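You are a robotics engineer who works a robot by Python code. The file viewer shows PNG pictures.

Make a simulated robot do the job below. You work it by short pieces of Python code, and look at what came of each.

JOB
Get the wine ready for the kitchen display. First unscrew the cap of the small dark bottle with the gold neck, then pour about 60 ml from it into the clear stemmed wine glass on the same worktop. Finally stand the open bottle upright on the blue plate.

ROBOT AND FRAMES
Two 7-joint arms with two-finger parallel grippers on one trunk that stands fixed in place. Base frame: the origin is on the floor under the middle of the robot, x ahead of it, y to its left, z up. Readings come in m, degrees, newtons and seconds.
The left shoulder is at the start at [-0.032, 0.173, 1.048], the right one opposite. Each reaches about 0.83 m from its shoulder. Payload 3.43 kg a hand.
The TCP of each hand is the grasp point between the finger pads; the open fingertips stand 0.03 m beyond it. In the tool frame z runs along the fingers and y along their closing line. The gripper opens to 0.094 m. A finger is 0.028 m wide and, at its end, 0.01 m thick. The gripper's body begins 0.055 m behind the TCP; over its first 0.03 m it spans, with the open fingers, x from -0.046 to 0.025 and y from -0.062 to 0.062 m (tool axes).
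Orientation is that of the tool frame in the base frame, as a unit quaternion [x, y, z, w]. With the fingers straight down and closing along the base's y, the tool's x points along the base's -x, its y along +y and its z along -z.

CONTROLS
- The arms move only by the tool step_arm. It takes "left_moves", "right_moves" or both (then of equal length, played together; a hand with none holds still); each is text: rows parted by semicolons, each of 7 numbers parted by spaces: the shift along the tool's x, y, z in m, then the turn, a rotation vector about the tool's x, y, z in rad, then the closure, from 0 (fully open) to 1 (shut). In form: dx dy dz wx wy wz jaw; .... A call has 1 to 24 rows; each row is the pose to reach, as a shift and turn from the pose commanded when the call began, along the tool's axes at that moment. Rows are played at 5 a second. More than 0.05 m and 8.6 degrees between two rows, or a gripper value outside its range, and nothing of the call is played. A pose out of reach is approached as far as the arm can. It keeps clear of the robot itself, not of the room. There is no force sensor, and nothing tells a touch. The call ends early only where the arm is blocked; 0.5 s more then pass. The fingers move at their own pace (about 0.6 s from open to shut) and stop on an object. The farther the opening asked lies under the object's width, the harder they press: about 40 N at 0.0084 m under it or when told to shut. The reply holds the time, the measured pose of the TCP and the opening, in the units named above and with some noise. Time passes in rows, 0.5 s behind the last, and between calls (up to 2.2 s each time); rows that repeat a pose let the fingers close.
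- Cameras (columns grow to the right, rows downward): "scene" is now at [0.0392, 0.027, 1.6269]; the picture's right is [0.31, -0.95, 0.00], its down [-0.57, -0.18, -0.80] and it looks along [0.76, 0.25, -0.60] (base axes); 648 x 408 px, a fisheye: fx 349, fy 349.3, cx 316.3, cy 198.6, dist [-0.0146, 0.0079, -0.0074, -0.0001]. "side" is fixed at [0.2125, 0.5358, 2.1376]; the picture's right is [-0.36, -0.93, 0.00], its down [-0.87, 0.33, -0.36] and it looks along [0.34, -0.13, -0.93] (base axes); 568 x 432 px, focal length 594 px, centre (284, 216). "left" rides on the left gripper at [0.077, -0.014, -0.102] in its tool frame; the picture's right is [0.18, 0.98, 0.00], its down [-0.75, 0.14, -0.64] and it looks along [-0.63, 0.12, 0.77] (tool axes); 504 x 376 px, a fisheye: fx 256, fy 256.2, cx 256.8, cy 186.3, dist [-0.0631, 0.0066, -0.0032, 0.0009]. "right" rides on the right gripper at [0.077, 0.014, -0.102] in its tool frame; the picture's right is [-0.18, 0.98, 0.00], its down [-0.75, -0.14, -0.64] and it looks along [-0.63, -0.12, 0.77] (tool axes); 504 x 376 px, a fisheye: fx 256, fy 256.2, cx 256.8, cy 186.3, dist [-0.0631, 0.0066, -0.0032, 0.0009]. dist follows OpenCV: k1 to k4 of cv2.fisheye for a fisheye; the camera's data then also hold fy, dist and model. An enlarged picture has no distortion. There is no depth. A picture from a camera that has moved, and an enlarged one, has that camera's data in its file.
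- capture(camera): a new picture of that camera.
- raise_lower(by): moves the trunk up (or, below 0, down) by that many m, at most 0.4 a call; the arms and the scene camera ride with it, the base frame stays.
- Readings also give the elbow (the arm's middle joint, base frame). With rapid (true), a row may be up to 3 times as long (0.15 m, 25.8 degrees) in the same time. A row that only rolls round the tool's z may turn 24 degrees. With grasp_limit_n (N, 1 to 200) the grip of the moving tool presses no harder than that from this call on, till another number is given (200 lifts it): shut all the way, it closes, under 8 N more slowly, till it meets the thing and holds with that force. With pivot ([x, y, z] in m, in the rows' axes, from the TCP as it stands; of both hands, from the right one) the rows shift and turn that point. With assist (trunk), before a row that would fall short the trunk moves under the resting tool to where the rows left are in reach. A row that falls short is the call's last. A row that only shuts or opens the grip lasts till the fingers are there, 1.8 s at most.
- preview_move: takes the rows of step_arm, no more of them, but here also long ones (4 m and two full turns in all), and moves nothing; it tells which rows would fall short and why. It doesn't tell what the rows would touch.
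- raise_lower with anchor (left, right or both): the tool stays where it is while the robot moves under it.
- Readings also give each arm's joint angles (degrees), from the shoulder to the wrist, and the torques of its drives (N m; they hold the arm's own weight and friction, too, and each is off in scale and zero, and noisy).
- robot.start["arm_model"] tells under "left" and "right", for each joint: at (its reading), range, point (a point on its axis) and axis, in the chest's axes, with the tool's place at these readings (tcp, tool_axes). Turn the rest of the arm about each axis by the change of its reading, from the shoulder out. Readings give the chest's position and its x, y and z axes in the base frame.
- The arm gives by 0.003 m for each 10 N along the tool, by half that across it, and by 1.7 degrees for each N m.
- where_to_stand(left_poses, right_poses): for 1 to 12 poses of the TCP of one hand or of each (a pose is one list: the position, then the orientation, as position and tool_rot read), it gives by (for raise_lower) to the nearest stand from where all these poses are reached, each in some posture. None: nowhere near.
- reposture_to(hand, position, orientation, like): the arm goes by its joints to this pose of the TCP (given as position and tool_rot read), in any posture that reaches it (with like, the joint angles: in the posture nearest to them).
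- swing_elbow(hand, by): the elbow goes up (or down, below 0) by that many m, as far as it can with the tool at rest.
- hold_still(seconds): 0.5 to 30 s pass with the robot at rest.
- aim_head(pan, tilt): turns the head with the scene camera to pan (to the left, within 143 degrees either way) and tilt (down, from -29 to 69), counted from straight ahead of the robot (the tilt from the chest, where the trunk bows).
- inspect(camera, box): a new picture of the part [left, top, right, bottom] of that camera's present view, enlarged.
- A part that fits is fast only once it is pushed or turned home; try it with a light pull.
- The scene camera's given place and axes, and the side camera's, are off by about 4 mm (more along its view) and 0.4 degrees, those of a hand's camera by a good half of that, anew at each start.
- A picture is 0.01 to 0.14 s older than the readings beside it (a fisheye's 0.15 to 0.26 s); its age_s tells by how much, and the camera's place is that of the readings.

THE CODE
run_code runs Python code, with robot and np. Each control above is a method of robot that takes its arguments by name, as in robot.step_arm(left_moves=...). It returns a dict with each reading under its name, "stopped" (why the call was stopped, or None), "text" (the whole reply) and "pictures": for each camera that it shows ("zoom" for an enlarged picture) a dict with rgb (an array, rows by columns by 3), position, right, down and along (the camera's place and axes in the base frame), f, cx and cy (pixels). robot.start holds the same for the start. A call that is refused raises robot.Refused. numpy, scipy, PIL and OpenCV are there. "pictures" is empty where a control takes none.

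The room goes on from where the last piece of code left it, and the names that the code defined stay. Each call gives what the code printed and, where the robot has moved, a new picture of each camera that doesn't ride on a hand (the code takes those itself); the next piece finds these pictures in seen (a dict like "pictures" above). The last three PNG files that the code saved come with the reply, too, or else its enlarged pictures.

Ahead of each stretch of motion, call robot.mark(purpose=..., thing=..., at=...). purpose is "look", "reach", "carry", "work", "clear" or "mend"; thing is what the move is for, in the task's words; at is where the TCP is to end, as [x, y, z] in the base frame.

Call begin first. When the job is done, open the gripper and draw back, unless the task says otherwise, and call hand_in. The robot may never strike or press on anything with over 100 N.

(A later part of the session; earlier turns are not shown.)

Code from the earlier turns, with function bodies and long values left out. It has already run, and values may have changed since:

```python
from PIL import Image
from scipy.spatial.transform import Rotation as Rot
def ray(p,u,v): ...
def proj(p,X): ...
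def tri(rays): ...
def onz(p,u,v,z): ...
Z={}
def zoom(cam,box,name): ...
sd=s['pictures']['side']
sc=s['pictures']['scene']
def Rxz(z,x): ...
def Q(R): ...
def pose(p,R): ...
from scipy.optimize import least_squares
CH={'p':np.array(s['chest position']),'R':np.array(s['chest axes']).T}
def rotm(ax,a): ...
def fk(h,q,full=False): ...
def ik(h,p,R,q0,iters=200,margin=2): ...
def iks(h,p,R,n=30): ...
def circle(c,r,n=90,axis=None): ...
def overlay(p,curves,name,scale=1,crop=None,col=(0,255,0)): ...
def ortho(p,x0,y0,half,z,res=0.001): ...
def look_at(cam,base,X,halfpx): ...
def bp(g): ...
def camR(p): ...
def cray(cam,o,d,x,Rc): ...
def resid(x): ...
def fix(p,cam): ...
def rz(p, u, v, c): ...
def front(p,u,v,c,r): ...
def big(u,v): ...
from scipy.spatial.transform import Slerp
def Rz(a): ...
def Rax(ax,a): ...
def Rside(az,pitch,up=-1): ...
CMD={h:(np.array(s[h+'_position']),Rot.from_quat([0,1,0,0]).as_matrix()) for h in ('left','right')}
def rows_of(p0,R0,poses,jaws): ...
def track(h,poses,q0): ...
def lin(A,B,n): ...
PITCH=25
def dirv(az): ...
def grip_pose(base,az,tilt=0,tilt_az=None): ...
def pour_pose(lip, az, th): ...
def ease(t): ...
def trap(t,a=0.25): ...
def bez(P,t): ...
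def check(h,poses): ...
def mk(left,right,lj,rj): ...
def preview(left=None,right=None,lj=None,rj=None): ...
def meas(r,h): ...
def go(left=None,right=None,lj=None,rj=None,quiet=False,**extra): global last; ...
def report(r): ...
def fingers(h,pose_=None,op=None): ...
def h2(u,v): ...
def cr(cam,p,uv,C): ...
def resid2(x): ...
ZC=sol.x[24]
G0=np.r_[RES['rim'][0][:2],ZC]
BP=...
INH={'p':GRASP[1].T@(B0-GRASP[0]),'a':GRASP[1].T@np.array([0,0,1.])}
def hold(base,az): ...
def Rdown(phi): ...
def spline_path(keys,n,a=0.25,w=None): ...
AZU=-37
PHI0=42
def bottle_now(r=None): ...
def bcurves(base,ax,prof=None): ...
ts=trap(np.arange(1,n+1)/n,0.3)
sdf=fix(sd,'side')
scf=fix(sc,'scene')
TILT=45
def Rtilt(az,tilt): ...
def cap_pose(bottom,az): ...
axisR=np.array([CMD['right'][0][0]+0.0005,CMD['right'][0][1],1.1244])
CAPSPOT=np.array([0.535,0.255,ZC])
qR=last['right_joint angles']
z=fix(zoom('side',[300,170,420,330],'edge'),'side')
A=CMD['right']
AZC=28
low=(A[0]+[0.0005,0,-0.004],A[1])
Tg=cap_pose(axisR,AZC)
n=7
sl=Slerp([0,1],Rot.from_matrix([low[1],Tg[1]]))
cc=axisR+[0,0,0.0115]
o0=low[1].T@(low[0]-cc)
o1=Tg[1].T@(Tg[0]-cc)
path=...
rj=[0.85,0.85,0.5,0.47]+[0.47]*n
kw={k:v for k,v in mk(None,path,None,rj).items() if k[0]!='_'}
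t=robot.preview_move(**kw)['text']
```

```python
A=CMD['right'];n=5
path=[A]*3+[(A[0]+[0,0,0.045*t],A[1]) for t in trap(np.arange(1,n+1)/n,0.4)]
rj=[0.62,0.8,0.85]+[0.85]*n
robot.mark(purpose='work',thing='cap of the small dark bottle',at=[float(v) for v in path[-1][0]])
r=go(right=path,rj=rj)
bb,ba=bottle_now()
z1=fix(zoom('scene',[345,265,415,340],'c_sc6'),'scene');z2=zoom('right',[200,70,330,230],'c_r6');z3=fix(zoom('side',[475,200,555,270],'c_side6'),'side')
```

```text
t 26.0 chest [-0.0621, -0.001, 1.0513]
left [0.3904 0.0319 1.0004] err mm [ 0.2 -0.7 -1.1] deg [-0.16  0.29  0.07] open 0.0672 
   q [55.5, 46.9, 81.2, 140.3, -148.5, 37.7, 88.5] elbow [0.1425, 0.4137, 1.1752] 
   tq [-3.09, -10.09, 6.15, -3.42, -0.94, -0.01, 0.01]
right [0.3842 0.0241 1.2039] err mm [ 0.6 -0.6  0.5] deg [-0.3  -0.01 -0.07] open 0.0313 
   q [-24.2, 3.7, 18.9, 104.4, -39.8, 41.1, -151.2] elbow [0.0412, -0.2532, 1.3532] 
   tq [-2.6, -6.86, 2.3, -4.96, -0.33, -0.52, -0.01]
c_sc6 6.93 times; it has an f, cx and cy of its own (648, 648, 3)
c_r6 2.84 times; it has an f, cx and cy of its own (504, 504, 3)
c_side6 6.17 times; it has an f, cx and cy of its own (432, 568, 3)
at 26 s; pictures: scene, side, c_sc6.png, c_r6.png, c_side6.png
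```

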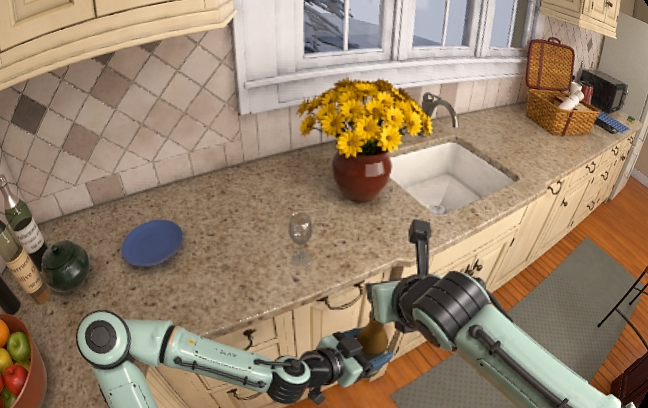

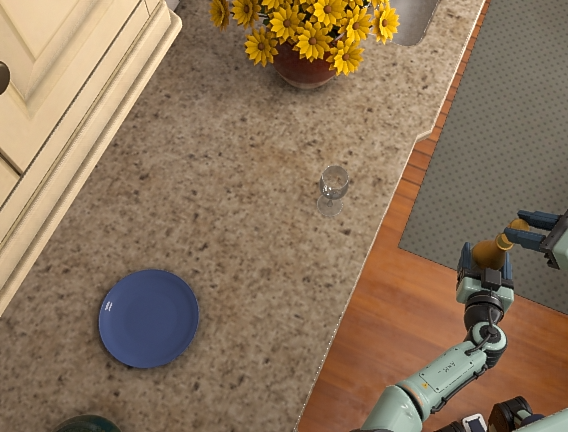

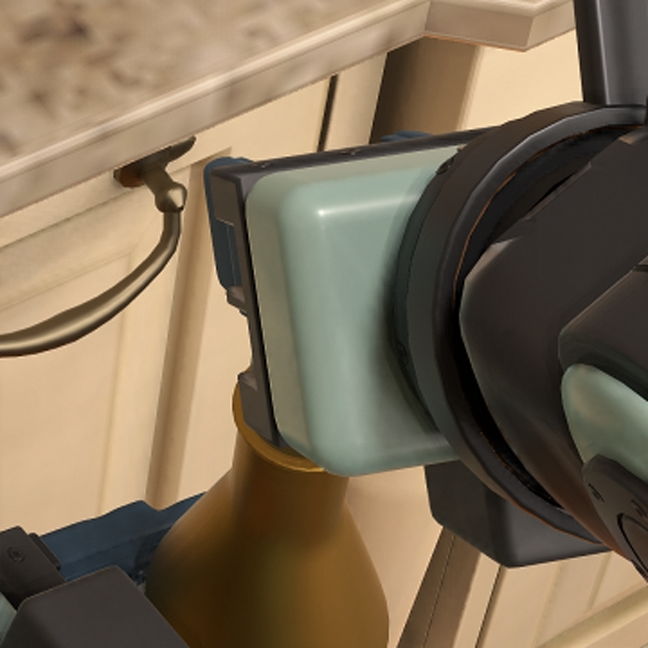

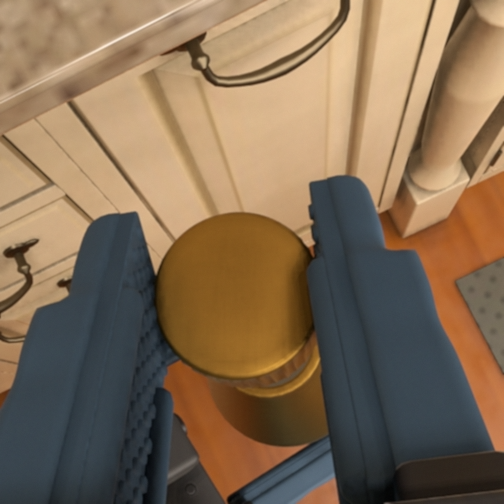

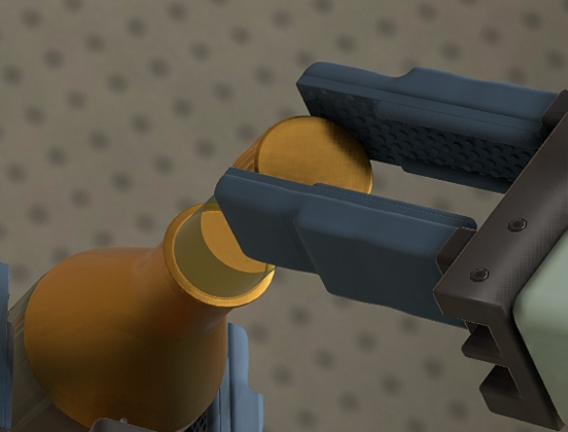

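```python
def retained(th,Ri=0.030,rn=0.0115,H=0.233,head=0):
    h=np.linspace(0.006,H,600);r=np.interp(h,[0,0.120,0.176,H],[Ri,Ri,rn,rn]);t=np.radians(th)
    zl=H*np.cos(t)-rn*np.sin(t)+head
    u=np.clip((zl-h*np.cos(t))/np.sin(t)/r,-1,1)
    return (r*r*(np.pi/2+np.arcsin(u)+u*np.sqrt(1-u*u))).sum()*(h[1]-h[0])*1e6
print([(t,round(retained(t))) for t in (1,50,60,65,70,72,74,76,78,80,82,84,86,88,90)])
zoom('left',[170,100,350,245],'lev0')
n=24
b_now=CMD['left'][0]+CMD['left'][1]@INH['p']
WAIT=np.array([0.612,0.435,0.985]);AZP=10
K=spline_path([[*b_now,AZU],[0.415,0.16,0.94,-22],[0.48,0.315,0.985,-3],[*WAIT,AZP]],20,0.25,[1,1,1,0.001])
pathL=[hold(k[:3],k[3]) for k in K];pathL+=[pathL[-1]]*(n-len(pathL))
CAPSPOT=np.array([0.532,0.268,ZC]);AZC2=32
c0=CMD['right'][0]-[0,0,0.034]+0.011*dirv(AZC)
c1=CAPSPOT+[0,0,0.02]
tt=trap(np.clip((np.arange(1,n+1)-8)/(n-8),0,1),0.3)
pathR=[cap_pose(bez([c0,c0+[0.05,0.06,-0.02],c1+[-0.01,-0.02,0.10],c1],float(t)),AZC+(AZC2-AZC)*t) for t in tt]
qL=last['left_joint angles'];qR=last['right_joint angles']
oL=track('left',pathL,qL);oR=track('right',pathR,qR)
def skel(h,q):
    p,R,pts,_=fk(h,q,True);S=[]
    for a_,b_,rad in [(pts[1],pts[3],0.06),(pts[3],pts[5],0.05),(pts[5],p-0.07*R[:,2],0.05),(p-0.075*R[:,2]-0.04*R[:,1],p-0.075*R[:,2]+0.04*R[:,1],0.035),(p-0.05*R[:,2],p+0.02*R[:,2],0.035 if h=='right' else 0.05),(p+R@[0.085,0,-0.11],p+R@[0.085,0,-0.11],0.025)]:
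        S+=[(x,rad) for x in np.linspace(a_,b_,8)]
    if h=='left':S+=[(p+R@(INH['p']+INH['a']*hh),rr) for hh,rr in [(0.03,.035),(0.07,.035),(0.11,.035),(0.15,.025),(0.19,.017),(0.22,.017)]]
    return np.array([np.r_[x,rr] for x,rr in S])
def gap(qa,qb):
    a_=skel('left',qa);b_=skel('right',qb)
    return (np.linalg.norm(a_[:,None,:3]-b_[None,:,:3],axis=2)-a_[:,None,3]-b_[None,:,3]).min()
for (qa,ea,_),(qb,eb,_),pl,pr in zip(oL,oR,pathL,pathR):
    b=pl[0]+pl[1]@INH['p']
    print(b.round(3),'edge',round((0.727-b[0]-b[1])/1.414,3),'gl',round(np.linalg.norm((b-G0)[:2]),3),qa[3:].round(),pr[0].round(3),qb[3:].round(),'gap',round(gap(qa,qb),3))
preview(left=pathL,right=pathR)
```

```text
[(1, 427), (50, 422), (60, 419), (65, 417), (70, 414), (72, 408), (74, 398), (76, 384), (78, 362), (80, 331), (82, 289), (84, 242), (86, 194), (88, 146), (90, 100)]
lev0 2.53 times; it has an f, cx and cy of its own (504, 504, 3)
[0.392 0.035 0.911] edge 0.212 gl 0.331 [ 140. -149.   37.   88.] [0.384 0.025 1.203] [ 105.  -40.   41. -151.] gap 0.007
[0.394 0.044 0.913] edge 0.204 gl 0.324 [ 141. -148.   37.   89.] [0.384 0.025 1.203] [ 105.  -40.   41. -151.] gap 0.006
[0.396 0.06  0.916] edge 0.191 gl 0.311 [ 141. -148.   36.   89.] [0.384 0.025 1.203] [ 105.  -40.   41. -151.] gap 0.009
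[0.4   0.082 0.921] edge 0.174 gl 0.295 [ 141. -147.   35.   89.] [0.384 0.025 1.203] [ 105.  -40.   41. -151.] gap 0.019
[0.405 0.11  0.927] edge 0.15 gl 0.275 [ 140. -146.   33.   89.] [0.384 0.025 1.203] [ 105.  -40.   41. -151.] gap 0.038
[0.411 0.141 0.935] edge 0.124 gl 0.253 [ 139. -145.   31.   89.] [0.384 0.025 1.203] [ 105.  -40.   41. -151.] gap 0.065
[0.418 0.171 0.943] edge 0.097 gl 0.233 [ 138. -143.   29.   89.] [0.384 0.025 1.203] [ 105.  -40.   41. -151.] gap 0.093
[0.426 0.202 0.953] edge 0.07 gl 0.215 [ 135. -141.   27.   89.] [0.384 0.025 1.203] [ 105.  -40.   41. -151.] gap 0.123
[0.436 0.232 0.962] edge 0.042 gl 0.199 [ 132. -139.   25.   88.] [0.385 0.026 1.203] [ 104.  -40.   41. -151.] gap 0.137
[0.448 0.261 0.971] edge 0.012 gl 0.184 [ 128. -137.   23.   88.] [0.389 0.032 1.201] [ 103.  -41.   41. -150.] gap 0.147
[0.463 0.289 0.979] edge -0.017 gl 0.172 [ 124. -135.   21.   87.] [0.397 0.042 1.197] [ 102.  -43.   41. -149.] gap 0.153
[0.48  0.315 0.985] edge -0.048 gl 0.161 [ 119. -133.   20.   87.] [0.408 0.057 1.19 ] [ 100.  -45.   40. -147.] gap 0.155
[0.5   0.339 0.988] edge -0.079 gl 0.153 [ 113. -130.   18.   86.] [0.422 0.079 1.18 ] [  97.  -48.   40. -144.] gap 0.15
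[0.522 0.362 0.99 ] edge -0.111 gl 0.149 [ 107. -127.   17.   83.] [0.438 0.105 1.166] [  93.  -51.   40. -142.] gap 0.14
[0.547 0.384 0.99 ] edge -0.144 gl 0.149 [ 100. -122.   16.   79.] [0.453 0.132 1.149] [  88.  -53.   40. -140.] gap 0.131
[0.57  0.403 0.988] edge -0.173 gl 0.153 [  93. -115.   15.   73.] [0.468 0.158 1.131] [  84.  -55.   39. -139.] gap 0.12
[0.588 0.417 0.987] edge -0.196 gl 0.161 [  87. -109.   14.   67.] [0.482 0.184 1.111] [  78.  -57.   39. -138.] gap 0.108
[0.601 0.427 0.986] edge -0.213 gl 0.167 [  82. -103.   14.   61.] [0.495 0.208 1.089] [  73.  -58.   38. -138.] gap 0.097
[0.609 0.433 0.985] edge -0.223 gl 0.172 [ 79. -99.  15.  57.] [0.506 0.229 1.065] [  68.  -59.   37. -138.] gap 0.086
[0.612 0.435 0.985] edge -0.226 gl 0.174 [ 78. -98.  15.  56.] [0.514 0.245 1.042] [  65.  -60.   36. -138.] gap 0.08
[0.612 0.435 0.985] edge -0.226 gl 0.174 [ 78. -98.  15.  56.] [0.519 0.254 1.023] [  62.  -60.   35. -137.] gap 0.078
[0.612 0.435 0.985] edge -0.226 gl 0.174 [ 78. -98.  15.  56.] [0.521 0.259 1.01 ] [  61.  -61.   34. -137.] gap 0.081
[0.612 0.435 0.985] edge -0.226 gl 0.174 [ 78. -98.  15.  56.] [0.522 0.262 1.001] [  61.  -61.   33. -136.] gap 0.081
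[0.612 0.435 0.985] edge -0.226 gl 0.174 [ 78. -98.  15.  56.] [0.523 0.262 0.999] [  61.  -61.   33. -136.] gap 0.08
left 24 rows, max step [0.033 3.746]
right 24 rows, max step [0.036 0.357]
every row is in reach
at 26 s; pictures: scene, side, lev0.png
```

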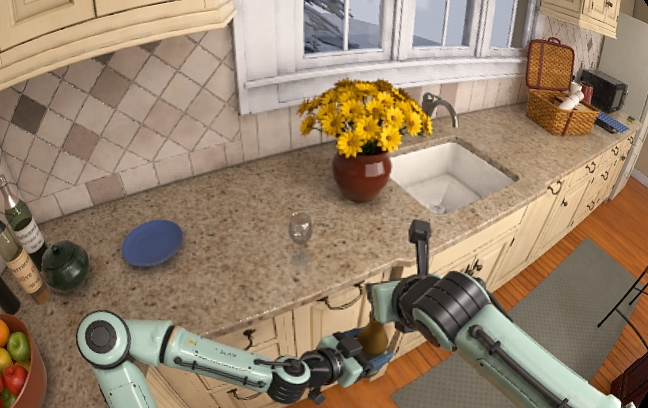

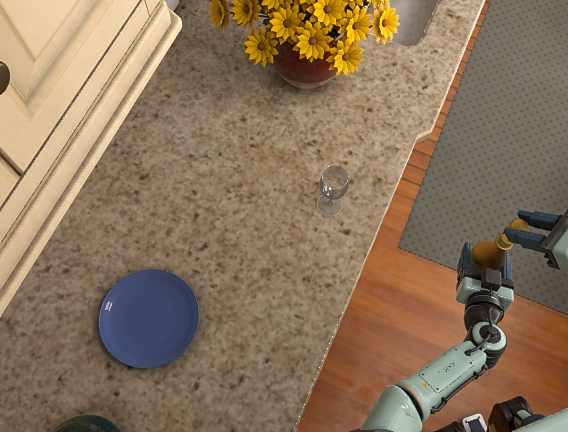

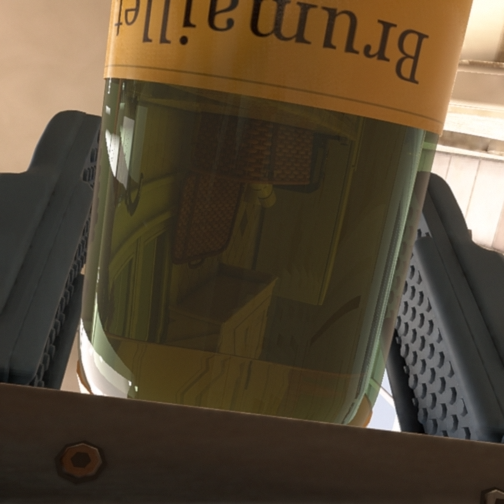

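```python
K=spline_path([[*b_now,AZU],[0.415,0.16,0.948,-22],[0.48,0.315,0.987,-3],[*WAIT,AZP]],21,0.28,[1,1,1,0.001])
pathL=[hold(k[:3],k[3]) for k in K];pathL+=[pathL[-1]]*(n-len(pathL))
robot.mark(purpose='carry',thing='cap of the small dark bottle to the worktop, open bottle to the wine glass',at=[float(v) for v in pathR[-1][0]])
r=go(left=pathL,right=pathR)
bb,ba=bottle_now()
uv=proj(sdf,CAPSPOT)[0]
z3=fix(zoom('side',[int(uv[0]-40),int(uv[1]-45),int(uv[0]+55),int(uv[1]+35)],'p_side'),'side')
z2=zoom('right',[170,0,370,230],'p_r')
uv=proj(sdf,bb+ba*0.233)[0]
z4=fix(zoom('side',[int(uv[0]-35),int(uv[1]-25),int(uv[0]+35),int(uv[1]+40)],'m_side'),'side')
uv=proj(scf,bb+ba*0.21)[0]
z5=fix(zoom('scene',[int(uv[0]-35),int(uv[1]-35),int(uv[0]+35),int(uv[1]+35)],'m_sc'),'scene')
Image.fromarray(Z['p_side']['rgb']).save('o1.png');Image.fromarray(Z['p_r']['rgb']).save('o2.png');Image.fromarray(Z['m_sc']['rgb']).save('o3.png')
```

```text
t 31.4 chest [-0.0616, -0.0007, 1.0517]
left [0.6078 0.4342 1.075 ] err mm [-2.5  0.1 -1.5] deg [-0.01  0.01  0.06] open 0.0672 
   q [53.4, 36.3, 54.6, 78.8, -100.9, 17.2, 55.8] elbow [0.1304, 0.3994, 1.2169] 
   tq [-3.87, -19.75, 5.33, -6.22, -0.37, -1.73, 0.03]
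right [0.5246 0.2624 0.9987] err mm [1.9 0.2 0.1] deg [-0.16 -0.07 -0.03] open 0.0313 
   q [-36.5, 60.7, 11.8, 61.4, -61.2, 33.1, -136.3] elbow [0.2184, -0.0435, 1.2074] 
   tq [-5.11, -15.74, 2.25, -4.44, -0.4, -0.44, 0.02]
p_side 5.40 times; it has an f, cx and cy of its own (432, 568, 3)
p_r 1.57 times; it has an f, cx and cy of its own (504, 504, 3)
m_side 6.65 times; it has an f, cx and cy of its own (432, 568, 3)
m_sc 6.93 times; it has an f, cx and cy of its own (648, 648, 3)
at 31 s; pictures: scene, side, o1.png, o2.png, o3.png
```

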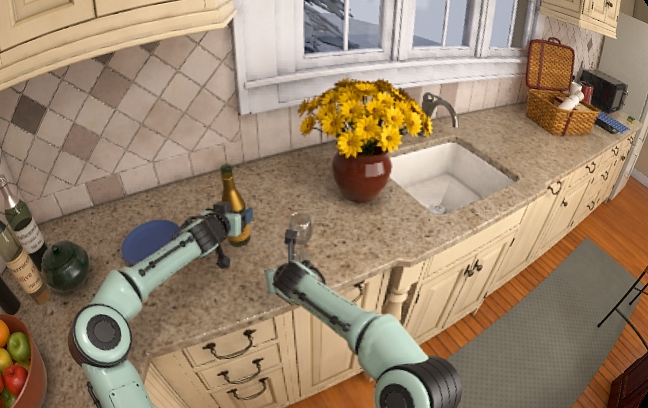

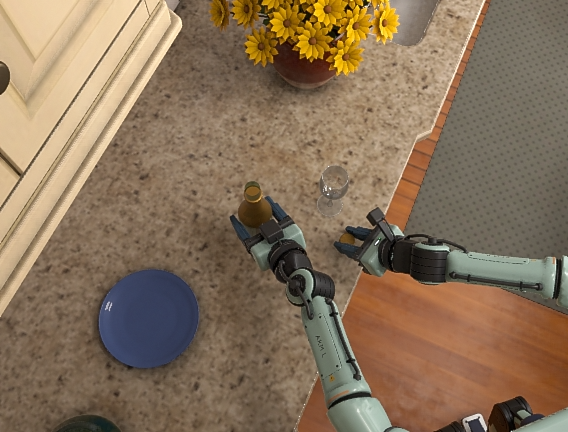

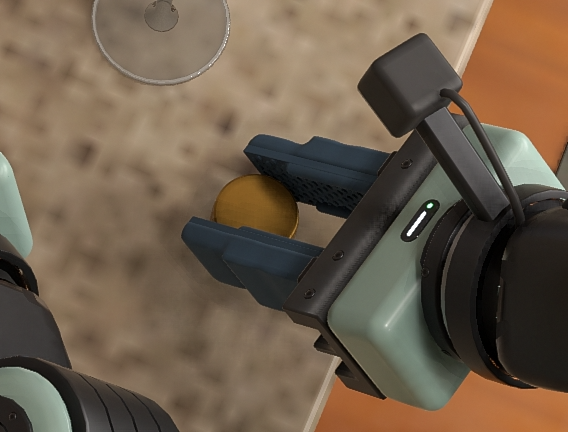

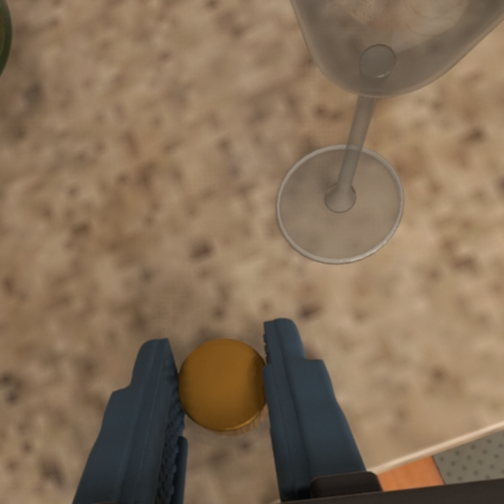

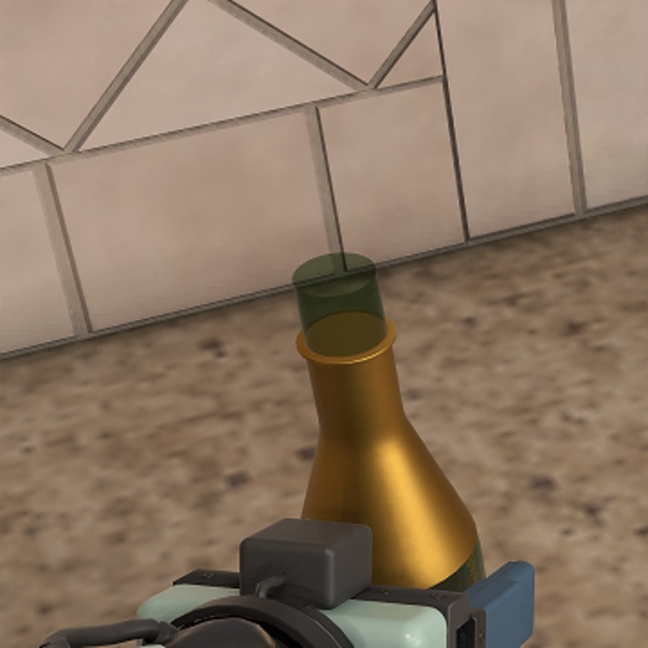

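```python
A=CMD['right']
down=(A[0]+[0,0,-0.0195],A[1])
p1=[(A[0]+[0,0,-0.0195*t],A[1]) for t in (0.45,0.85,1,1,1,1)];j1=[0.85,0.85,0.85,0.85,0.5,0.38]
REST=(np.array([0.462,0.108,1.058]),Rtilt(42,90));n=12
sl=Slerp([0,1],Rot.from_matrix([down[1],REST[1]]))
ctrl=[down[0],down[0]-0.07*down[1][:,2]+[0,0,0.02],REST[0]+[-0.005,0.04,0.01],REST[0]]
p2=[(bez(ctrl,float(t)),sl(float(t**1.3)).as_matrix()) for t in trap(np.arange(1,n+1)/n,0.25)]
j2=list(np.linspace(0.38,0.0,n))
qL=last['left_joint angles'];qR=last['right_joint angles']
for (q,e,el),pp_ in zip(track('right',p1+p2,qR),p1+p2):print(pp_[0].round(3),q.round(),round(e,4),round(gap(qL,q),3))
kw={k:v for k,v in mk(None,p1+p2,None,j1+j2).items() if k[0]!='_'}
t=robot.preview_move(**kw)['text'];print(t,check('right',p1+p2))
if t.strip()=='every row is in reach':
    robot.mark(purpose='carry',thing='cap of the small dark bottle',at=[float(v) for v in down[0]])
    r=go(right=p1[:3],rj=j1[:3])
    z2=zoom('right',[170,0,370,230],'p_r2')
    robot.mark(purpose='clear',thing='cap of the small dark bottle',at=[float(v) for v in REST[0]])
    r=go(right=p1[4:]+p2,rj=j1[4:]+j2)
    p=robot.capture(camera='right')['pictures']['right'];Z['right7']=p
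    Image.fromarray(p['rgb']).resize((1008,752),Image.LANCZOS).save('right7.png')
    zoom('scene',[265,200,345,300],'capdown')
```

```text
[0.523 0.262 0.99 ] [ -37.   61.   11.   62.  -62.   32. -135.] 0.0 0.078
[0.523 0.262 0.982] [ -37.   62.   10.   62.  -62.   31. -134.] 0.0 0.077
[0.523 0.262 0.979] [ -37.   62.   10.   62.  -63.   31. -134.] 0.0 0.076
[0.523 0.262 0.979] [ -37.   62.   10.   62.  -63.   31. -134.] 0.0 0.076
[0.523 0.262 0.979] [ -37.   62.   10.   62.  -63.   31. -134.] 0.0 0.076
[0.523 0.262 0.979] [ -37.   62.   10.   62.  -63.   31. -134.] 0.0 0.076
[0.52  0.261 0.983] [ -37.   61.   10.   64.  -63.   30. -133.] 0.0 0.079
[0.514 0.255 0.994] [ -38.   58.    8.   68.  -65.   28. -130.] 0.0 0.09
[0.503 0.244 1.01 ] [ -40.   53.    3.   76.  -69.   23. -122.] 0.0 0.099
[0.492 0.228 1.026] [ -46.   47.   -7.   85.  -81.   14. -106.] 0.0 0.107
[0.483 0.21  1.039] [ -45.   43.   -7.   93. -118.   13.  -70.] 0.0 0.118
[0.475 0.19  1.048] [ -34.   38.    7.  101. -139.   21.  -57.] 0.0 0.132
[0.469 0.17  1.055] [ -24.   36.   17.  107. -155.   28.  -48.] 0.0 0.149
[0.464 0.15  1.059] [  -3.   40.   38.  113. -162.   37.  -55.] 0.0 0.167
[0.462 0.131 1.06 ] [  22.   63.   72.  117. -162.   47.  -88.] 0.0 0.184
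[0.461 0.118 1.06 ] [  30.   94.   93.  119. -162.   53. -124.] 0.0 0.196
[0.462 0.11  1.059] [  31.  107.  100.  120. -162.   53. -140.] 0.0 0.203
[0.462 0.108 1.058] [  31.  110.  102.  120. -162.   52. -143.] 0.0 0.205
every row is in reach [0.025 6.166]
t 32.5 chest [-0.0615, -0.0007, 1.0518]
left [0.6078 0.4342 1.075 ] err mm [-2.5  0.1 -1.5] deg [-0.01  0.01  0.06] open 0.0672 
   q [53.4, 36.3, 54.6, 78.8, -100.9, 17.2, 55.8] elbow [0.1304, 0.3994, 1.2169] 
   tq [-3.84, -19.65, 5.56, -6.4, -0.36, -1.72, 0.0]
right [0.5239 0.2626 0.9795] err mm [1.2 0.4 0.4] deg [-0.2  -0.08  0.08] open 0.0313 
   q [-36.7, 61.9, 10.1, 62.5, -62.7, 30.6, -133.8] elbow [0.2205, -0.0391, 1.2012] 
   tq [-4.72, -15.7, 2.35, -4.82, -0.29, -0.36, -0.04]
p_r2 1.57 times; it has an f, cx and cy of its own (504, 504, 3)
t 36.8 chest [-0.0612, 0.0014, 1.052]
left [0.6074 0.4344 1.0749] err mm [-2.9  0.3 -1.6] deg [-0.01  0.01  0.06] open 0.0672 
   q [53.0, 35.9, 53.7, 78.9, -100.9, 16.7, 56.4] elbow [0.1302, 0.3982, 1.2191] 
   tq [-3.77, -19.6, 5.43, -6.39, -0.27, -1.7, -0.04]
right [0.4626 0.1072 1.0564] err mm [ 0.6 -0.8 -1.6] deg [-0.21  0.09 -0.26] open 0.0938 
   q [32.6, 103.1, 96.8, 120.4, -163.8, 49.8, -134.0] elbow [0.2417, -0.2812, 0.9109] 
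   tq [-4.4, -9.3, 5.6, 2.1, -0.86, -0.63, 0.03]
capdown 6.24 times; it has an f, cx and cy of its own (648, 648, 3)
at 37 s; pictures: scene, side, p_r2.png, right7.png, capdown.png
```

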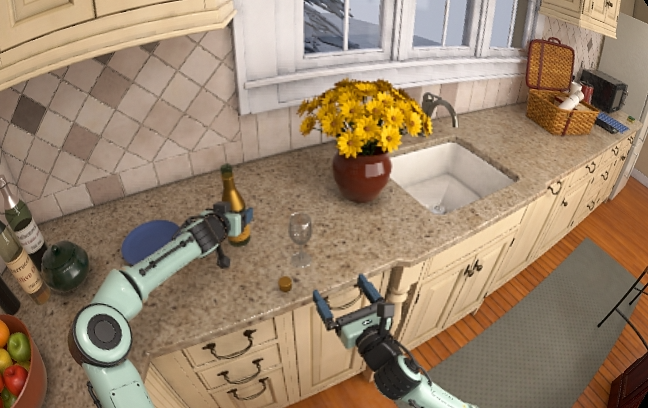

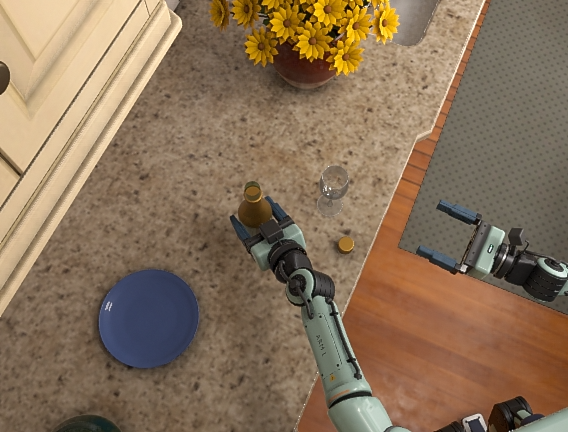

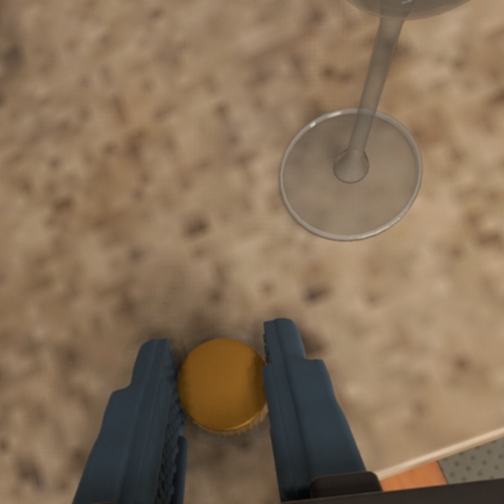

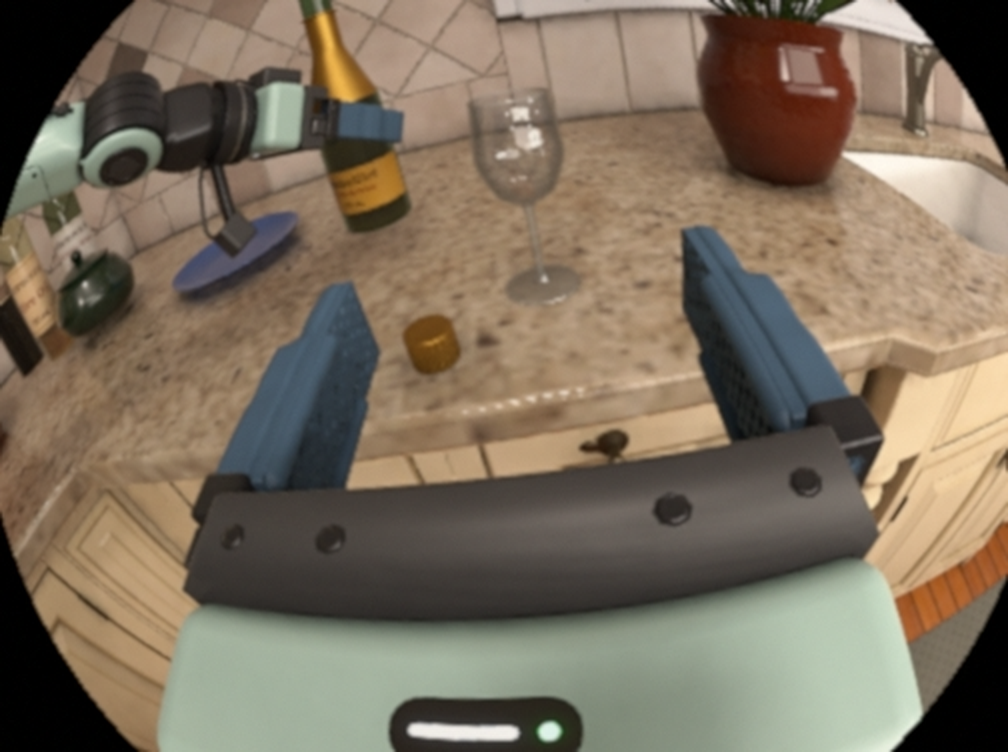

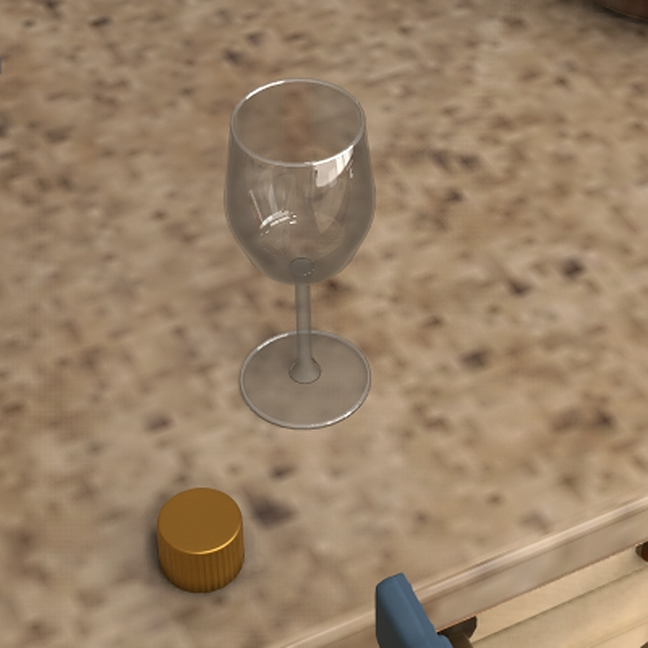

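```python
GBOX=[222,28,296,108]
zg=zoom('right',GBOX,'g_r0');zgf=fix(zg,'right')
GP=[(0.0665,0.005),(0.0755,0.0195),(0.1015,0.0305),(0.1439,0.026)]
overlay(zgf,[circle(G0+[0,0,h],r) for h,r in GP],'o1',2.2)
bb,ba=bottle_now()
overlay(z5,bcurves(bb,ba,[(0.2084,0.0165),(0.233,0.0138)]),'o2',4,(260,220,430,400))
overlay(z4,bcurves(bb,ba,[(0.2084,0.0165),(0.233,0.0138)]),'o3',4,(180,60,390,300))
```

```text
g_r0 4.62 times; it has an f, cx and cy of its own (504, 504, 3)
at 37 s; pictures: o1.png, o2.png, o3.png
```

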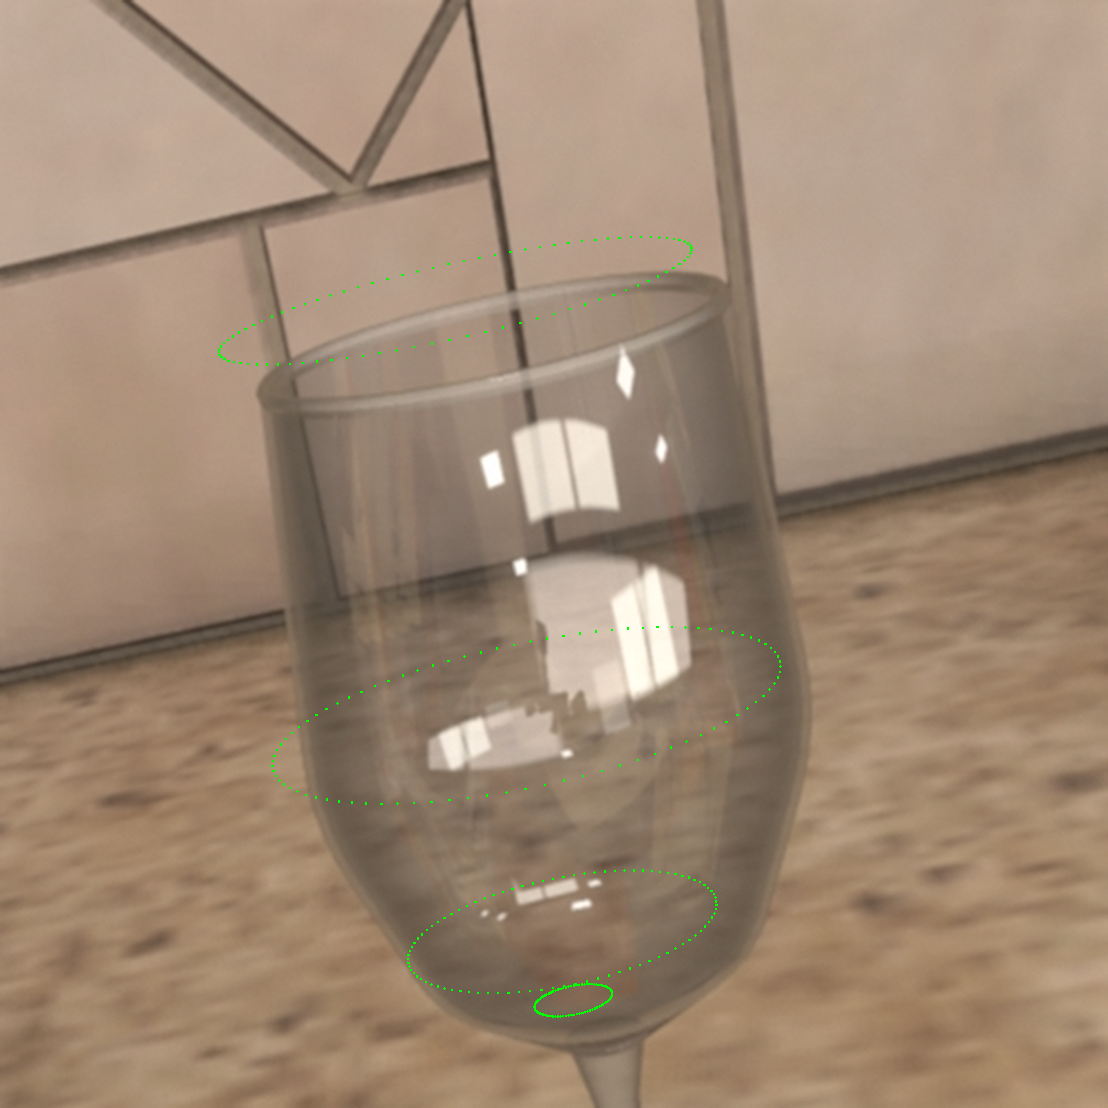

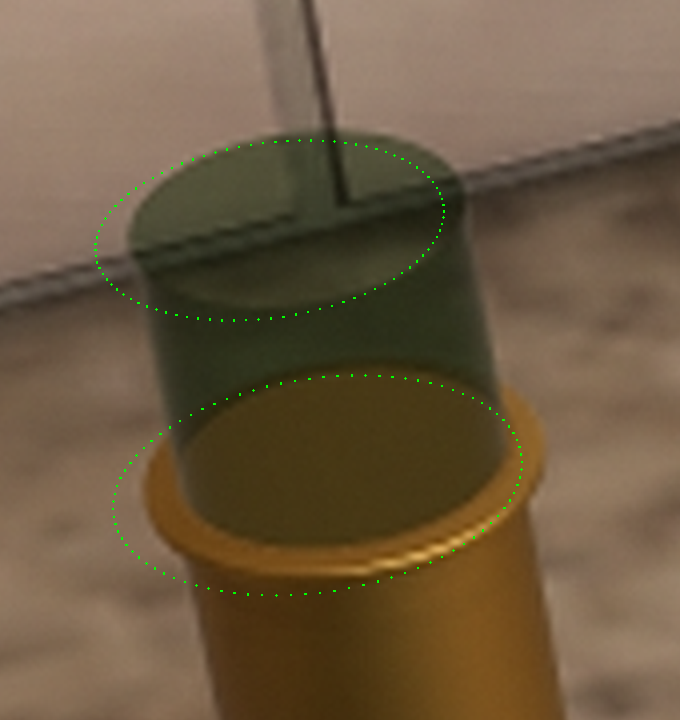

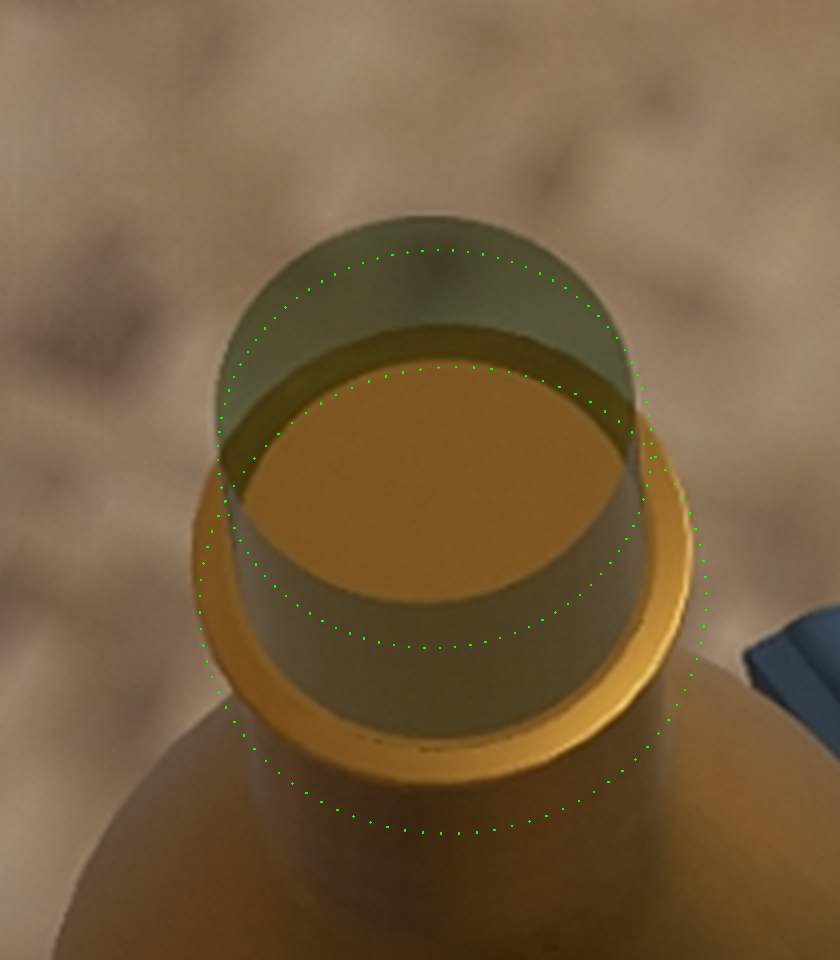

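```python
from scipy.spatial import ConvexHull
Image.fromarray(zg['rgb']).resize((1512,1512),Image.LANCZOS).crop((330,750,1150,1512)).save('o2.png')
sil=np.array([(258,395),(270,500),(288,640),(300,750),(313,812),(345,872),(380,925),(420,985),(470,1018),(530,1040),(729,295),(755,420),(778,520),(800,620),(811,710),(805,775),(788,845),(765,920),(745,968),(700,1003),(660,1026),(480,296),(600,273),(340,338)],float)
sil=(sil+0.5)/2.2-0.5
def shifted(p,dx,dz):
    q=dict(p);q['position']=p['position']+dx*dirv(42-90)+np.array([0,0,dz]);return q
def sres(x):
    p=shifted(zgf,x[0],x[1])
    prof=[(x[2],0.005),(x[3],x[4]),(x[5],x[6]),(0.1439,x[7])]
    P=np.concatenate([proj(p,circle(G0+[0,0,h],r,180)) for h,r in prof]);H=ConvexHull(P).equations
    return np.r_[(sil@H[:,:2].T+H[:,2]).max(1),(x[2]-0.0665)/0.001]
so=least_squares(sres,[-0.004,0.004,0.0665,0.0755,0.0195,0.1015,0.0305,0.026],x_scale=0.001)
print(so.x.round(4),so.fun.round(1));x=so.x
ZG=shifted(zgf,x[0],x[1]);GSH=x[:2]
GP=[(x[2],0.005),(x[3],x[4]),(x[5],x[6]),(0.1439,x[7])]
overlay(ZG,[circle(G0+[0,0,h],r) for h,r in GP],'o1',2.2)
overlay(fix(Z['gl_sc'],'scene'),[circle(G0+[0,0,h],r) for h,r in GP],'o3',3,(200,140,430,420))
def vol(level,w=0.0015,bot=0.002):
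    h=np.linspace(GP[0][0]+bot,level,400);r=np.interp(h-bot*np.clip((GP[2][0]-h)/(GP[2][0]-GP[0][0]),0,1)*0.5,[g[0] for g in GP],[g[1] for g in GP])-w
    return np.pi*(np.maximum(r,0)**2).sum()*(h[1]-h[0])*1e6
for lv in np.arange(0.08,0.1441,0.004):print(round(lv,3),round(vol(lv),1),round(vol(lv,0.001,0.001),1),round(vol(lv,0.002,0.004),1))
```

```text
[-0.0034  0.0038  0.0646  0.0751  0.0216  0.1008  0.0308  0.026 ] [ 0.6  0.7 -0.1  0.3 -0.8  1.2  0.3 -0.8 -2.9 -0.3 -0.5 -0.9 -0.2  0.
 -2.   1.9  1.4 -1.3  1.7  2.3 -0.1  0.2  1.  -0.8 -1.9]
0.08 10.9 12.2 9.2
0.084 17.3 18.9 15.1
0.088 24.4 26.4 21.9
0.092 32.5 34.9 29.6
0.096 41.6 44.3 38.3
0.1 51.7 54.8 48.0
0.104 62.4 65.9 58.4
0.108 72.8 76.6 68.4
0.112 82.9 87.1 78.2
0.116 92.7 97.2 87.6
0.12 102.1 107.0 96.7
0.124 111.2 116.4 105.5
0.128 120.1 125.6 114.0
0.132 128.6 134.5 122.2
0.136 136.8 143.0 130.1
0.14 144.8 151.3 137.7
0.144 152.4 159.2 145.0
at 37 s; pictures: o2.png, o1.png, o3.png
```

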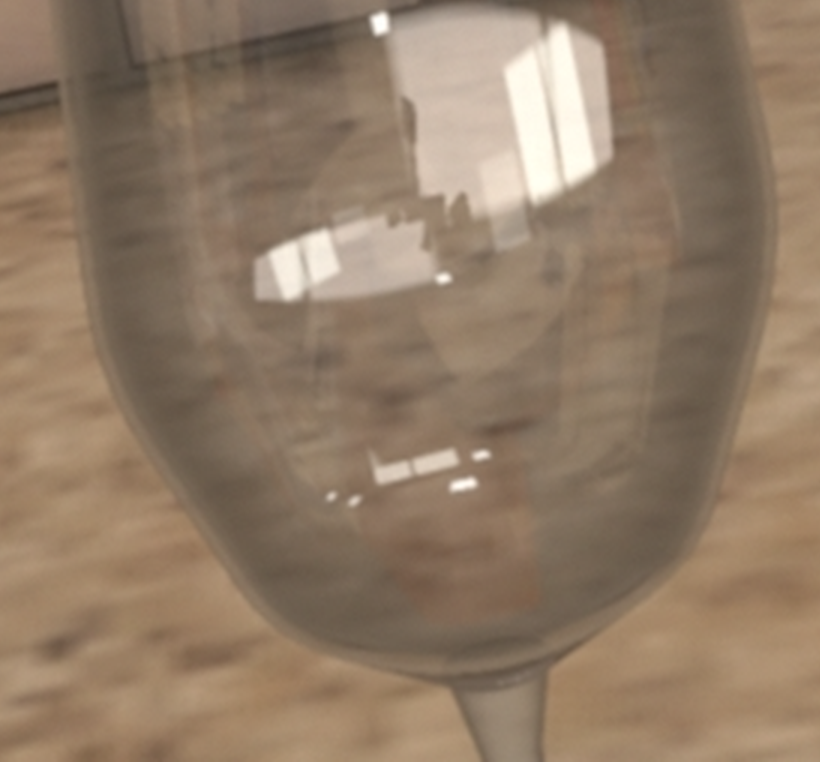

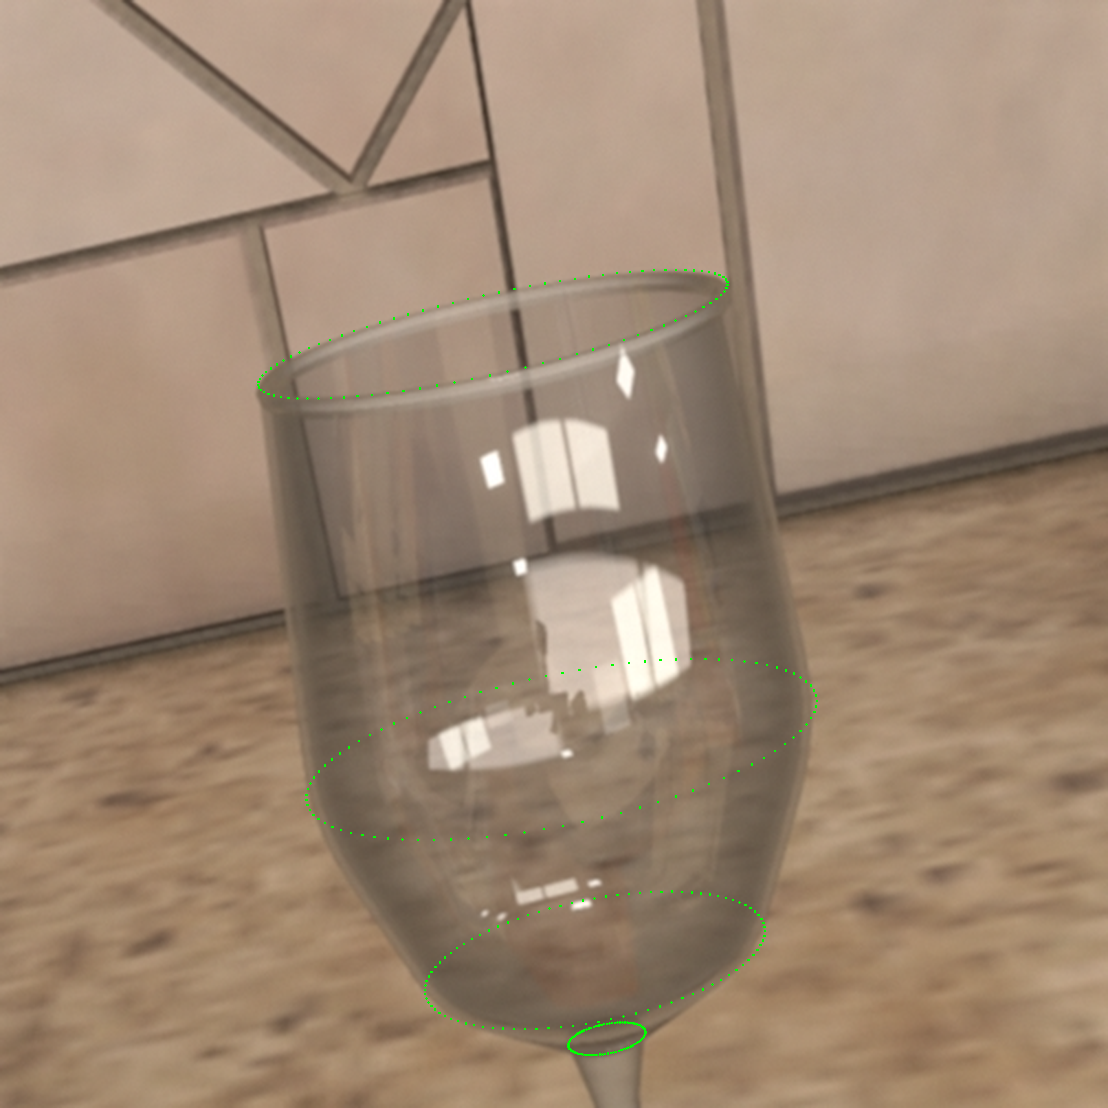

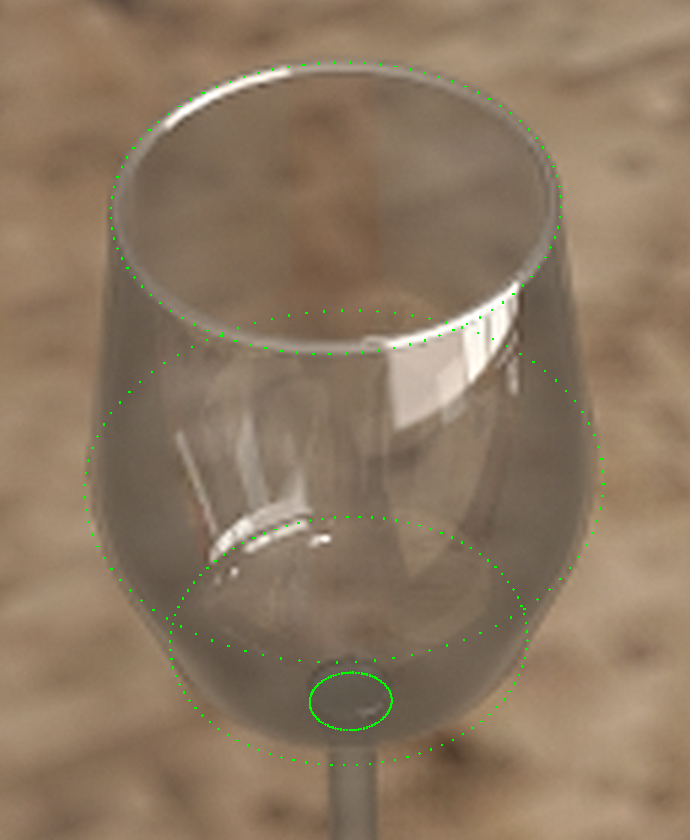

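```python
RIM=G0[2]+0.1439
HM=0.233;RM=0.0133
def lip_target(th):
    up=np.interp(th,[60,68,78,90],[0.040,0.030,0.019,0.016])
    return np.array([G0[0],G0[1],RIM+up])-0.005*dirv(AZP-90)
def pour(th,corr=np.zeros(3)):
    T=Rax(dirv(AZP),th);base=lip_target(th)+corr-T@(np.array([0,0,HM])+RM*dirv(AZP-90))
    R=T@Rside(AZP,PITCH);return base-R@INH['p'],R
A=CMD['left'];E=pour(68);n=14
path=[]
for t in trap(np.arange(1,n+1)/n,0.3):
    R=Rax(dirv(AZP),68*t)@Rside(AZP,PITCH)
    path.append((A[0]+(E[0]-A[0])*t+[0,0,0.012*np.sin(np.pi*t)],R))
qL=last['left_joint angles'];qR=last['right_joint angles']
ext=[pour(t) for t in (72,76,80,84,88,92)]
for (q,e,el),(p,R) in zip(track('left',path+ext,qL),path+ext):
    b=p+R@INH['p'];a_=R@INH['a'];side=np.cross(np.cross(a_,[0,0,-1]),a_);side/=max(np.linalg.norm(side),1e-6)
    pts=np.array([b+a_*h+side*r for h,r in [(0,.0325),(0.06,.0325),(0.12,.0325),(0.15,.0235),(0.176,.0147),(0.195,.0145),(0.2084,.0165),(0.233,.0133)]])
    rr=np.linalg.norm(pts[:,:2]-G0[:2],axis=1);d=np.hypot(np.maximum(rr-0.028,0),np.maximum(pts[:,2]-RIM,0)).min()
    print(round(np.degrees(np.arccos(a_[2]))),p.round(3),q.round(),round(e,4),'low',round(pts[0,2]-ZC,3),'glass',round(d,3),'arms',round(gap(q,qR),3),el.round(2))
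preview(left=path+ext)
```

```text
1 [0.61  0.434 1.077] [  52.   36.   53.   78. -100.   17.   55.] 0.0 low 0.041 glass 0.114 arms 0.208 [0.13 0.39 1.22]
3 [0.61  0.433 1.078] [  52.   36.   53.   79. -103.   18.   56.] 0.0 low 0.041 glass 0.112 arms 0.206 [0.13 0.39 1.22]
7 [0.61  0.431 1.081] [  51.   35.   52.   80. -108.   20.   58.] 0.0 low 0.041 glass 0.108 arms 0.202 [0.13 0.39 1.22]
13 [0.61  0.428 1.084] [  49.   34.   51.   81. -113.   23.   58.] 0.0 low 0.043 glass 0.103 arms 0.196 [0.14 0.38 1.23]
20 [0.609 0.424 1.086] [  48.   34.   50.   82. -118.   27.   59.] 0.0 low 0.045 glass 0.097 arms 0.187 [0.14 0.38 1.23]
27 [0.609 0.421 1.088] [  46.   33.   49.   83. -123.   30.   58.] 0.0 low 0.048 glass 0.092 arms 0.174 [0.14 0.38 1.23]
34 [0.608 0.418 1.089] [  44.   33.   48.   84. -128.   34.   57.] 0.0 low 0.051 glass 0.086 arms 0.161 [0.15 0.37 1.23]
41 [0.608 0.414 1.088] [  42.   33.   46.   86. -132.   38.   56.] 0.0 low 0.054 glass 0.076 arms 0.148 [0.15 0.37 1.23]
48 [0.608 0.411 1.087] [  41.   34.   44.   87. -136.   42.   54.] 0.0 low 0.057 glass 0.067 arms 0.134 [0.15 0.36 1.23]
55 [0.607 0.408 1.084] [  39.   34.   43.   88. -140.   46.   52.] 0.0 low 0.061 glass 0.052 arms 0.121 [0.16 0.36 1.23]
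60 [0.607 0.405 1.081] [  37.   35.   41.   89. -143.   49.   50.] 0.0 low 0.064 glass 0.038 arms 0.11 [0.16 0.36 1.23]
64 [0.607 0.403 1.079] [  37.   35.   40.   90. -146.   51.   49.] 0.0 low 0.067 glass 0.027 arms 0.103 [0.17 0.36 1.23]
67 [0.607 0.402 1.078] [  36.   36.   39.   90. -147.   52.   48.] 0.0 low 0.068 glass 0.021 arms 0.099 [0.17 0.36 1.23]
68 [0.606 0.401 1.077] [  36.   36.   39.   90. -148.   53.   48.] 0.0 low 0.069 glass 0.019 arms 0.098 [0.17 0.36 1.23]
72 [0.606 0.404 1.082] [  35.   35.   38.   90. -149.   54.   46.] 0.0 low 0.079 glass 0.016 arms 0.098 [0.17 0.35 1.23]
76 [0.606 0.406 1.088] [  34.   35.   37.   90. -150.   55.   44.] 0.0 low 0.09 glass 0.013 arms 0.099 [0.17 0.35 1.23]
80 [0.606 0.407 1.095] [  34.   35.   36.   90. -152.   55.   41.] 0.0 low 0.103 glass 0.012 arms 0.099 [0.17 0.35 1.23]
84 [0.605 0.407 1.104] [  33.   34.   35.   90. -153.   56.   39.] 0.0 low 0.118 glass 0.013 arms 0.099 [0.17 0.35 1.23]
88 [0.605 0.407 1.113] [  32.   34.   34.   90. -154.   57.   36.] 0.0 low 0.133 glass 0.013 arms 0.1 [0.17 0.34 1.24]
92 [0.606 0.406 1.122] [  31.   33.   33.   90. -155.   57.   34.] 0.0 low 0.149 glass 0.015 arms 0.1 [0.17 0.34 1.24]
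left 20 rows, max step [0.009 6.939]
every row is in reach
at 37 s; pictures: scene, side
```

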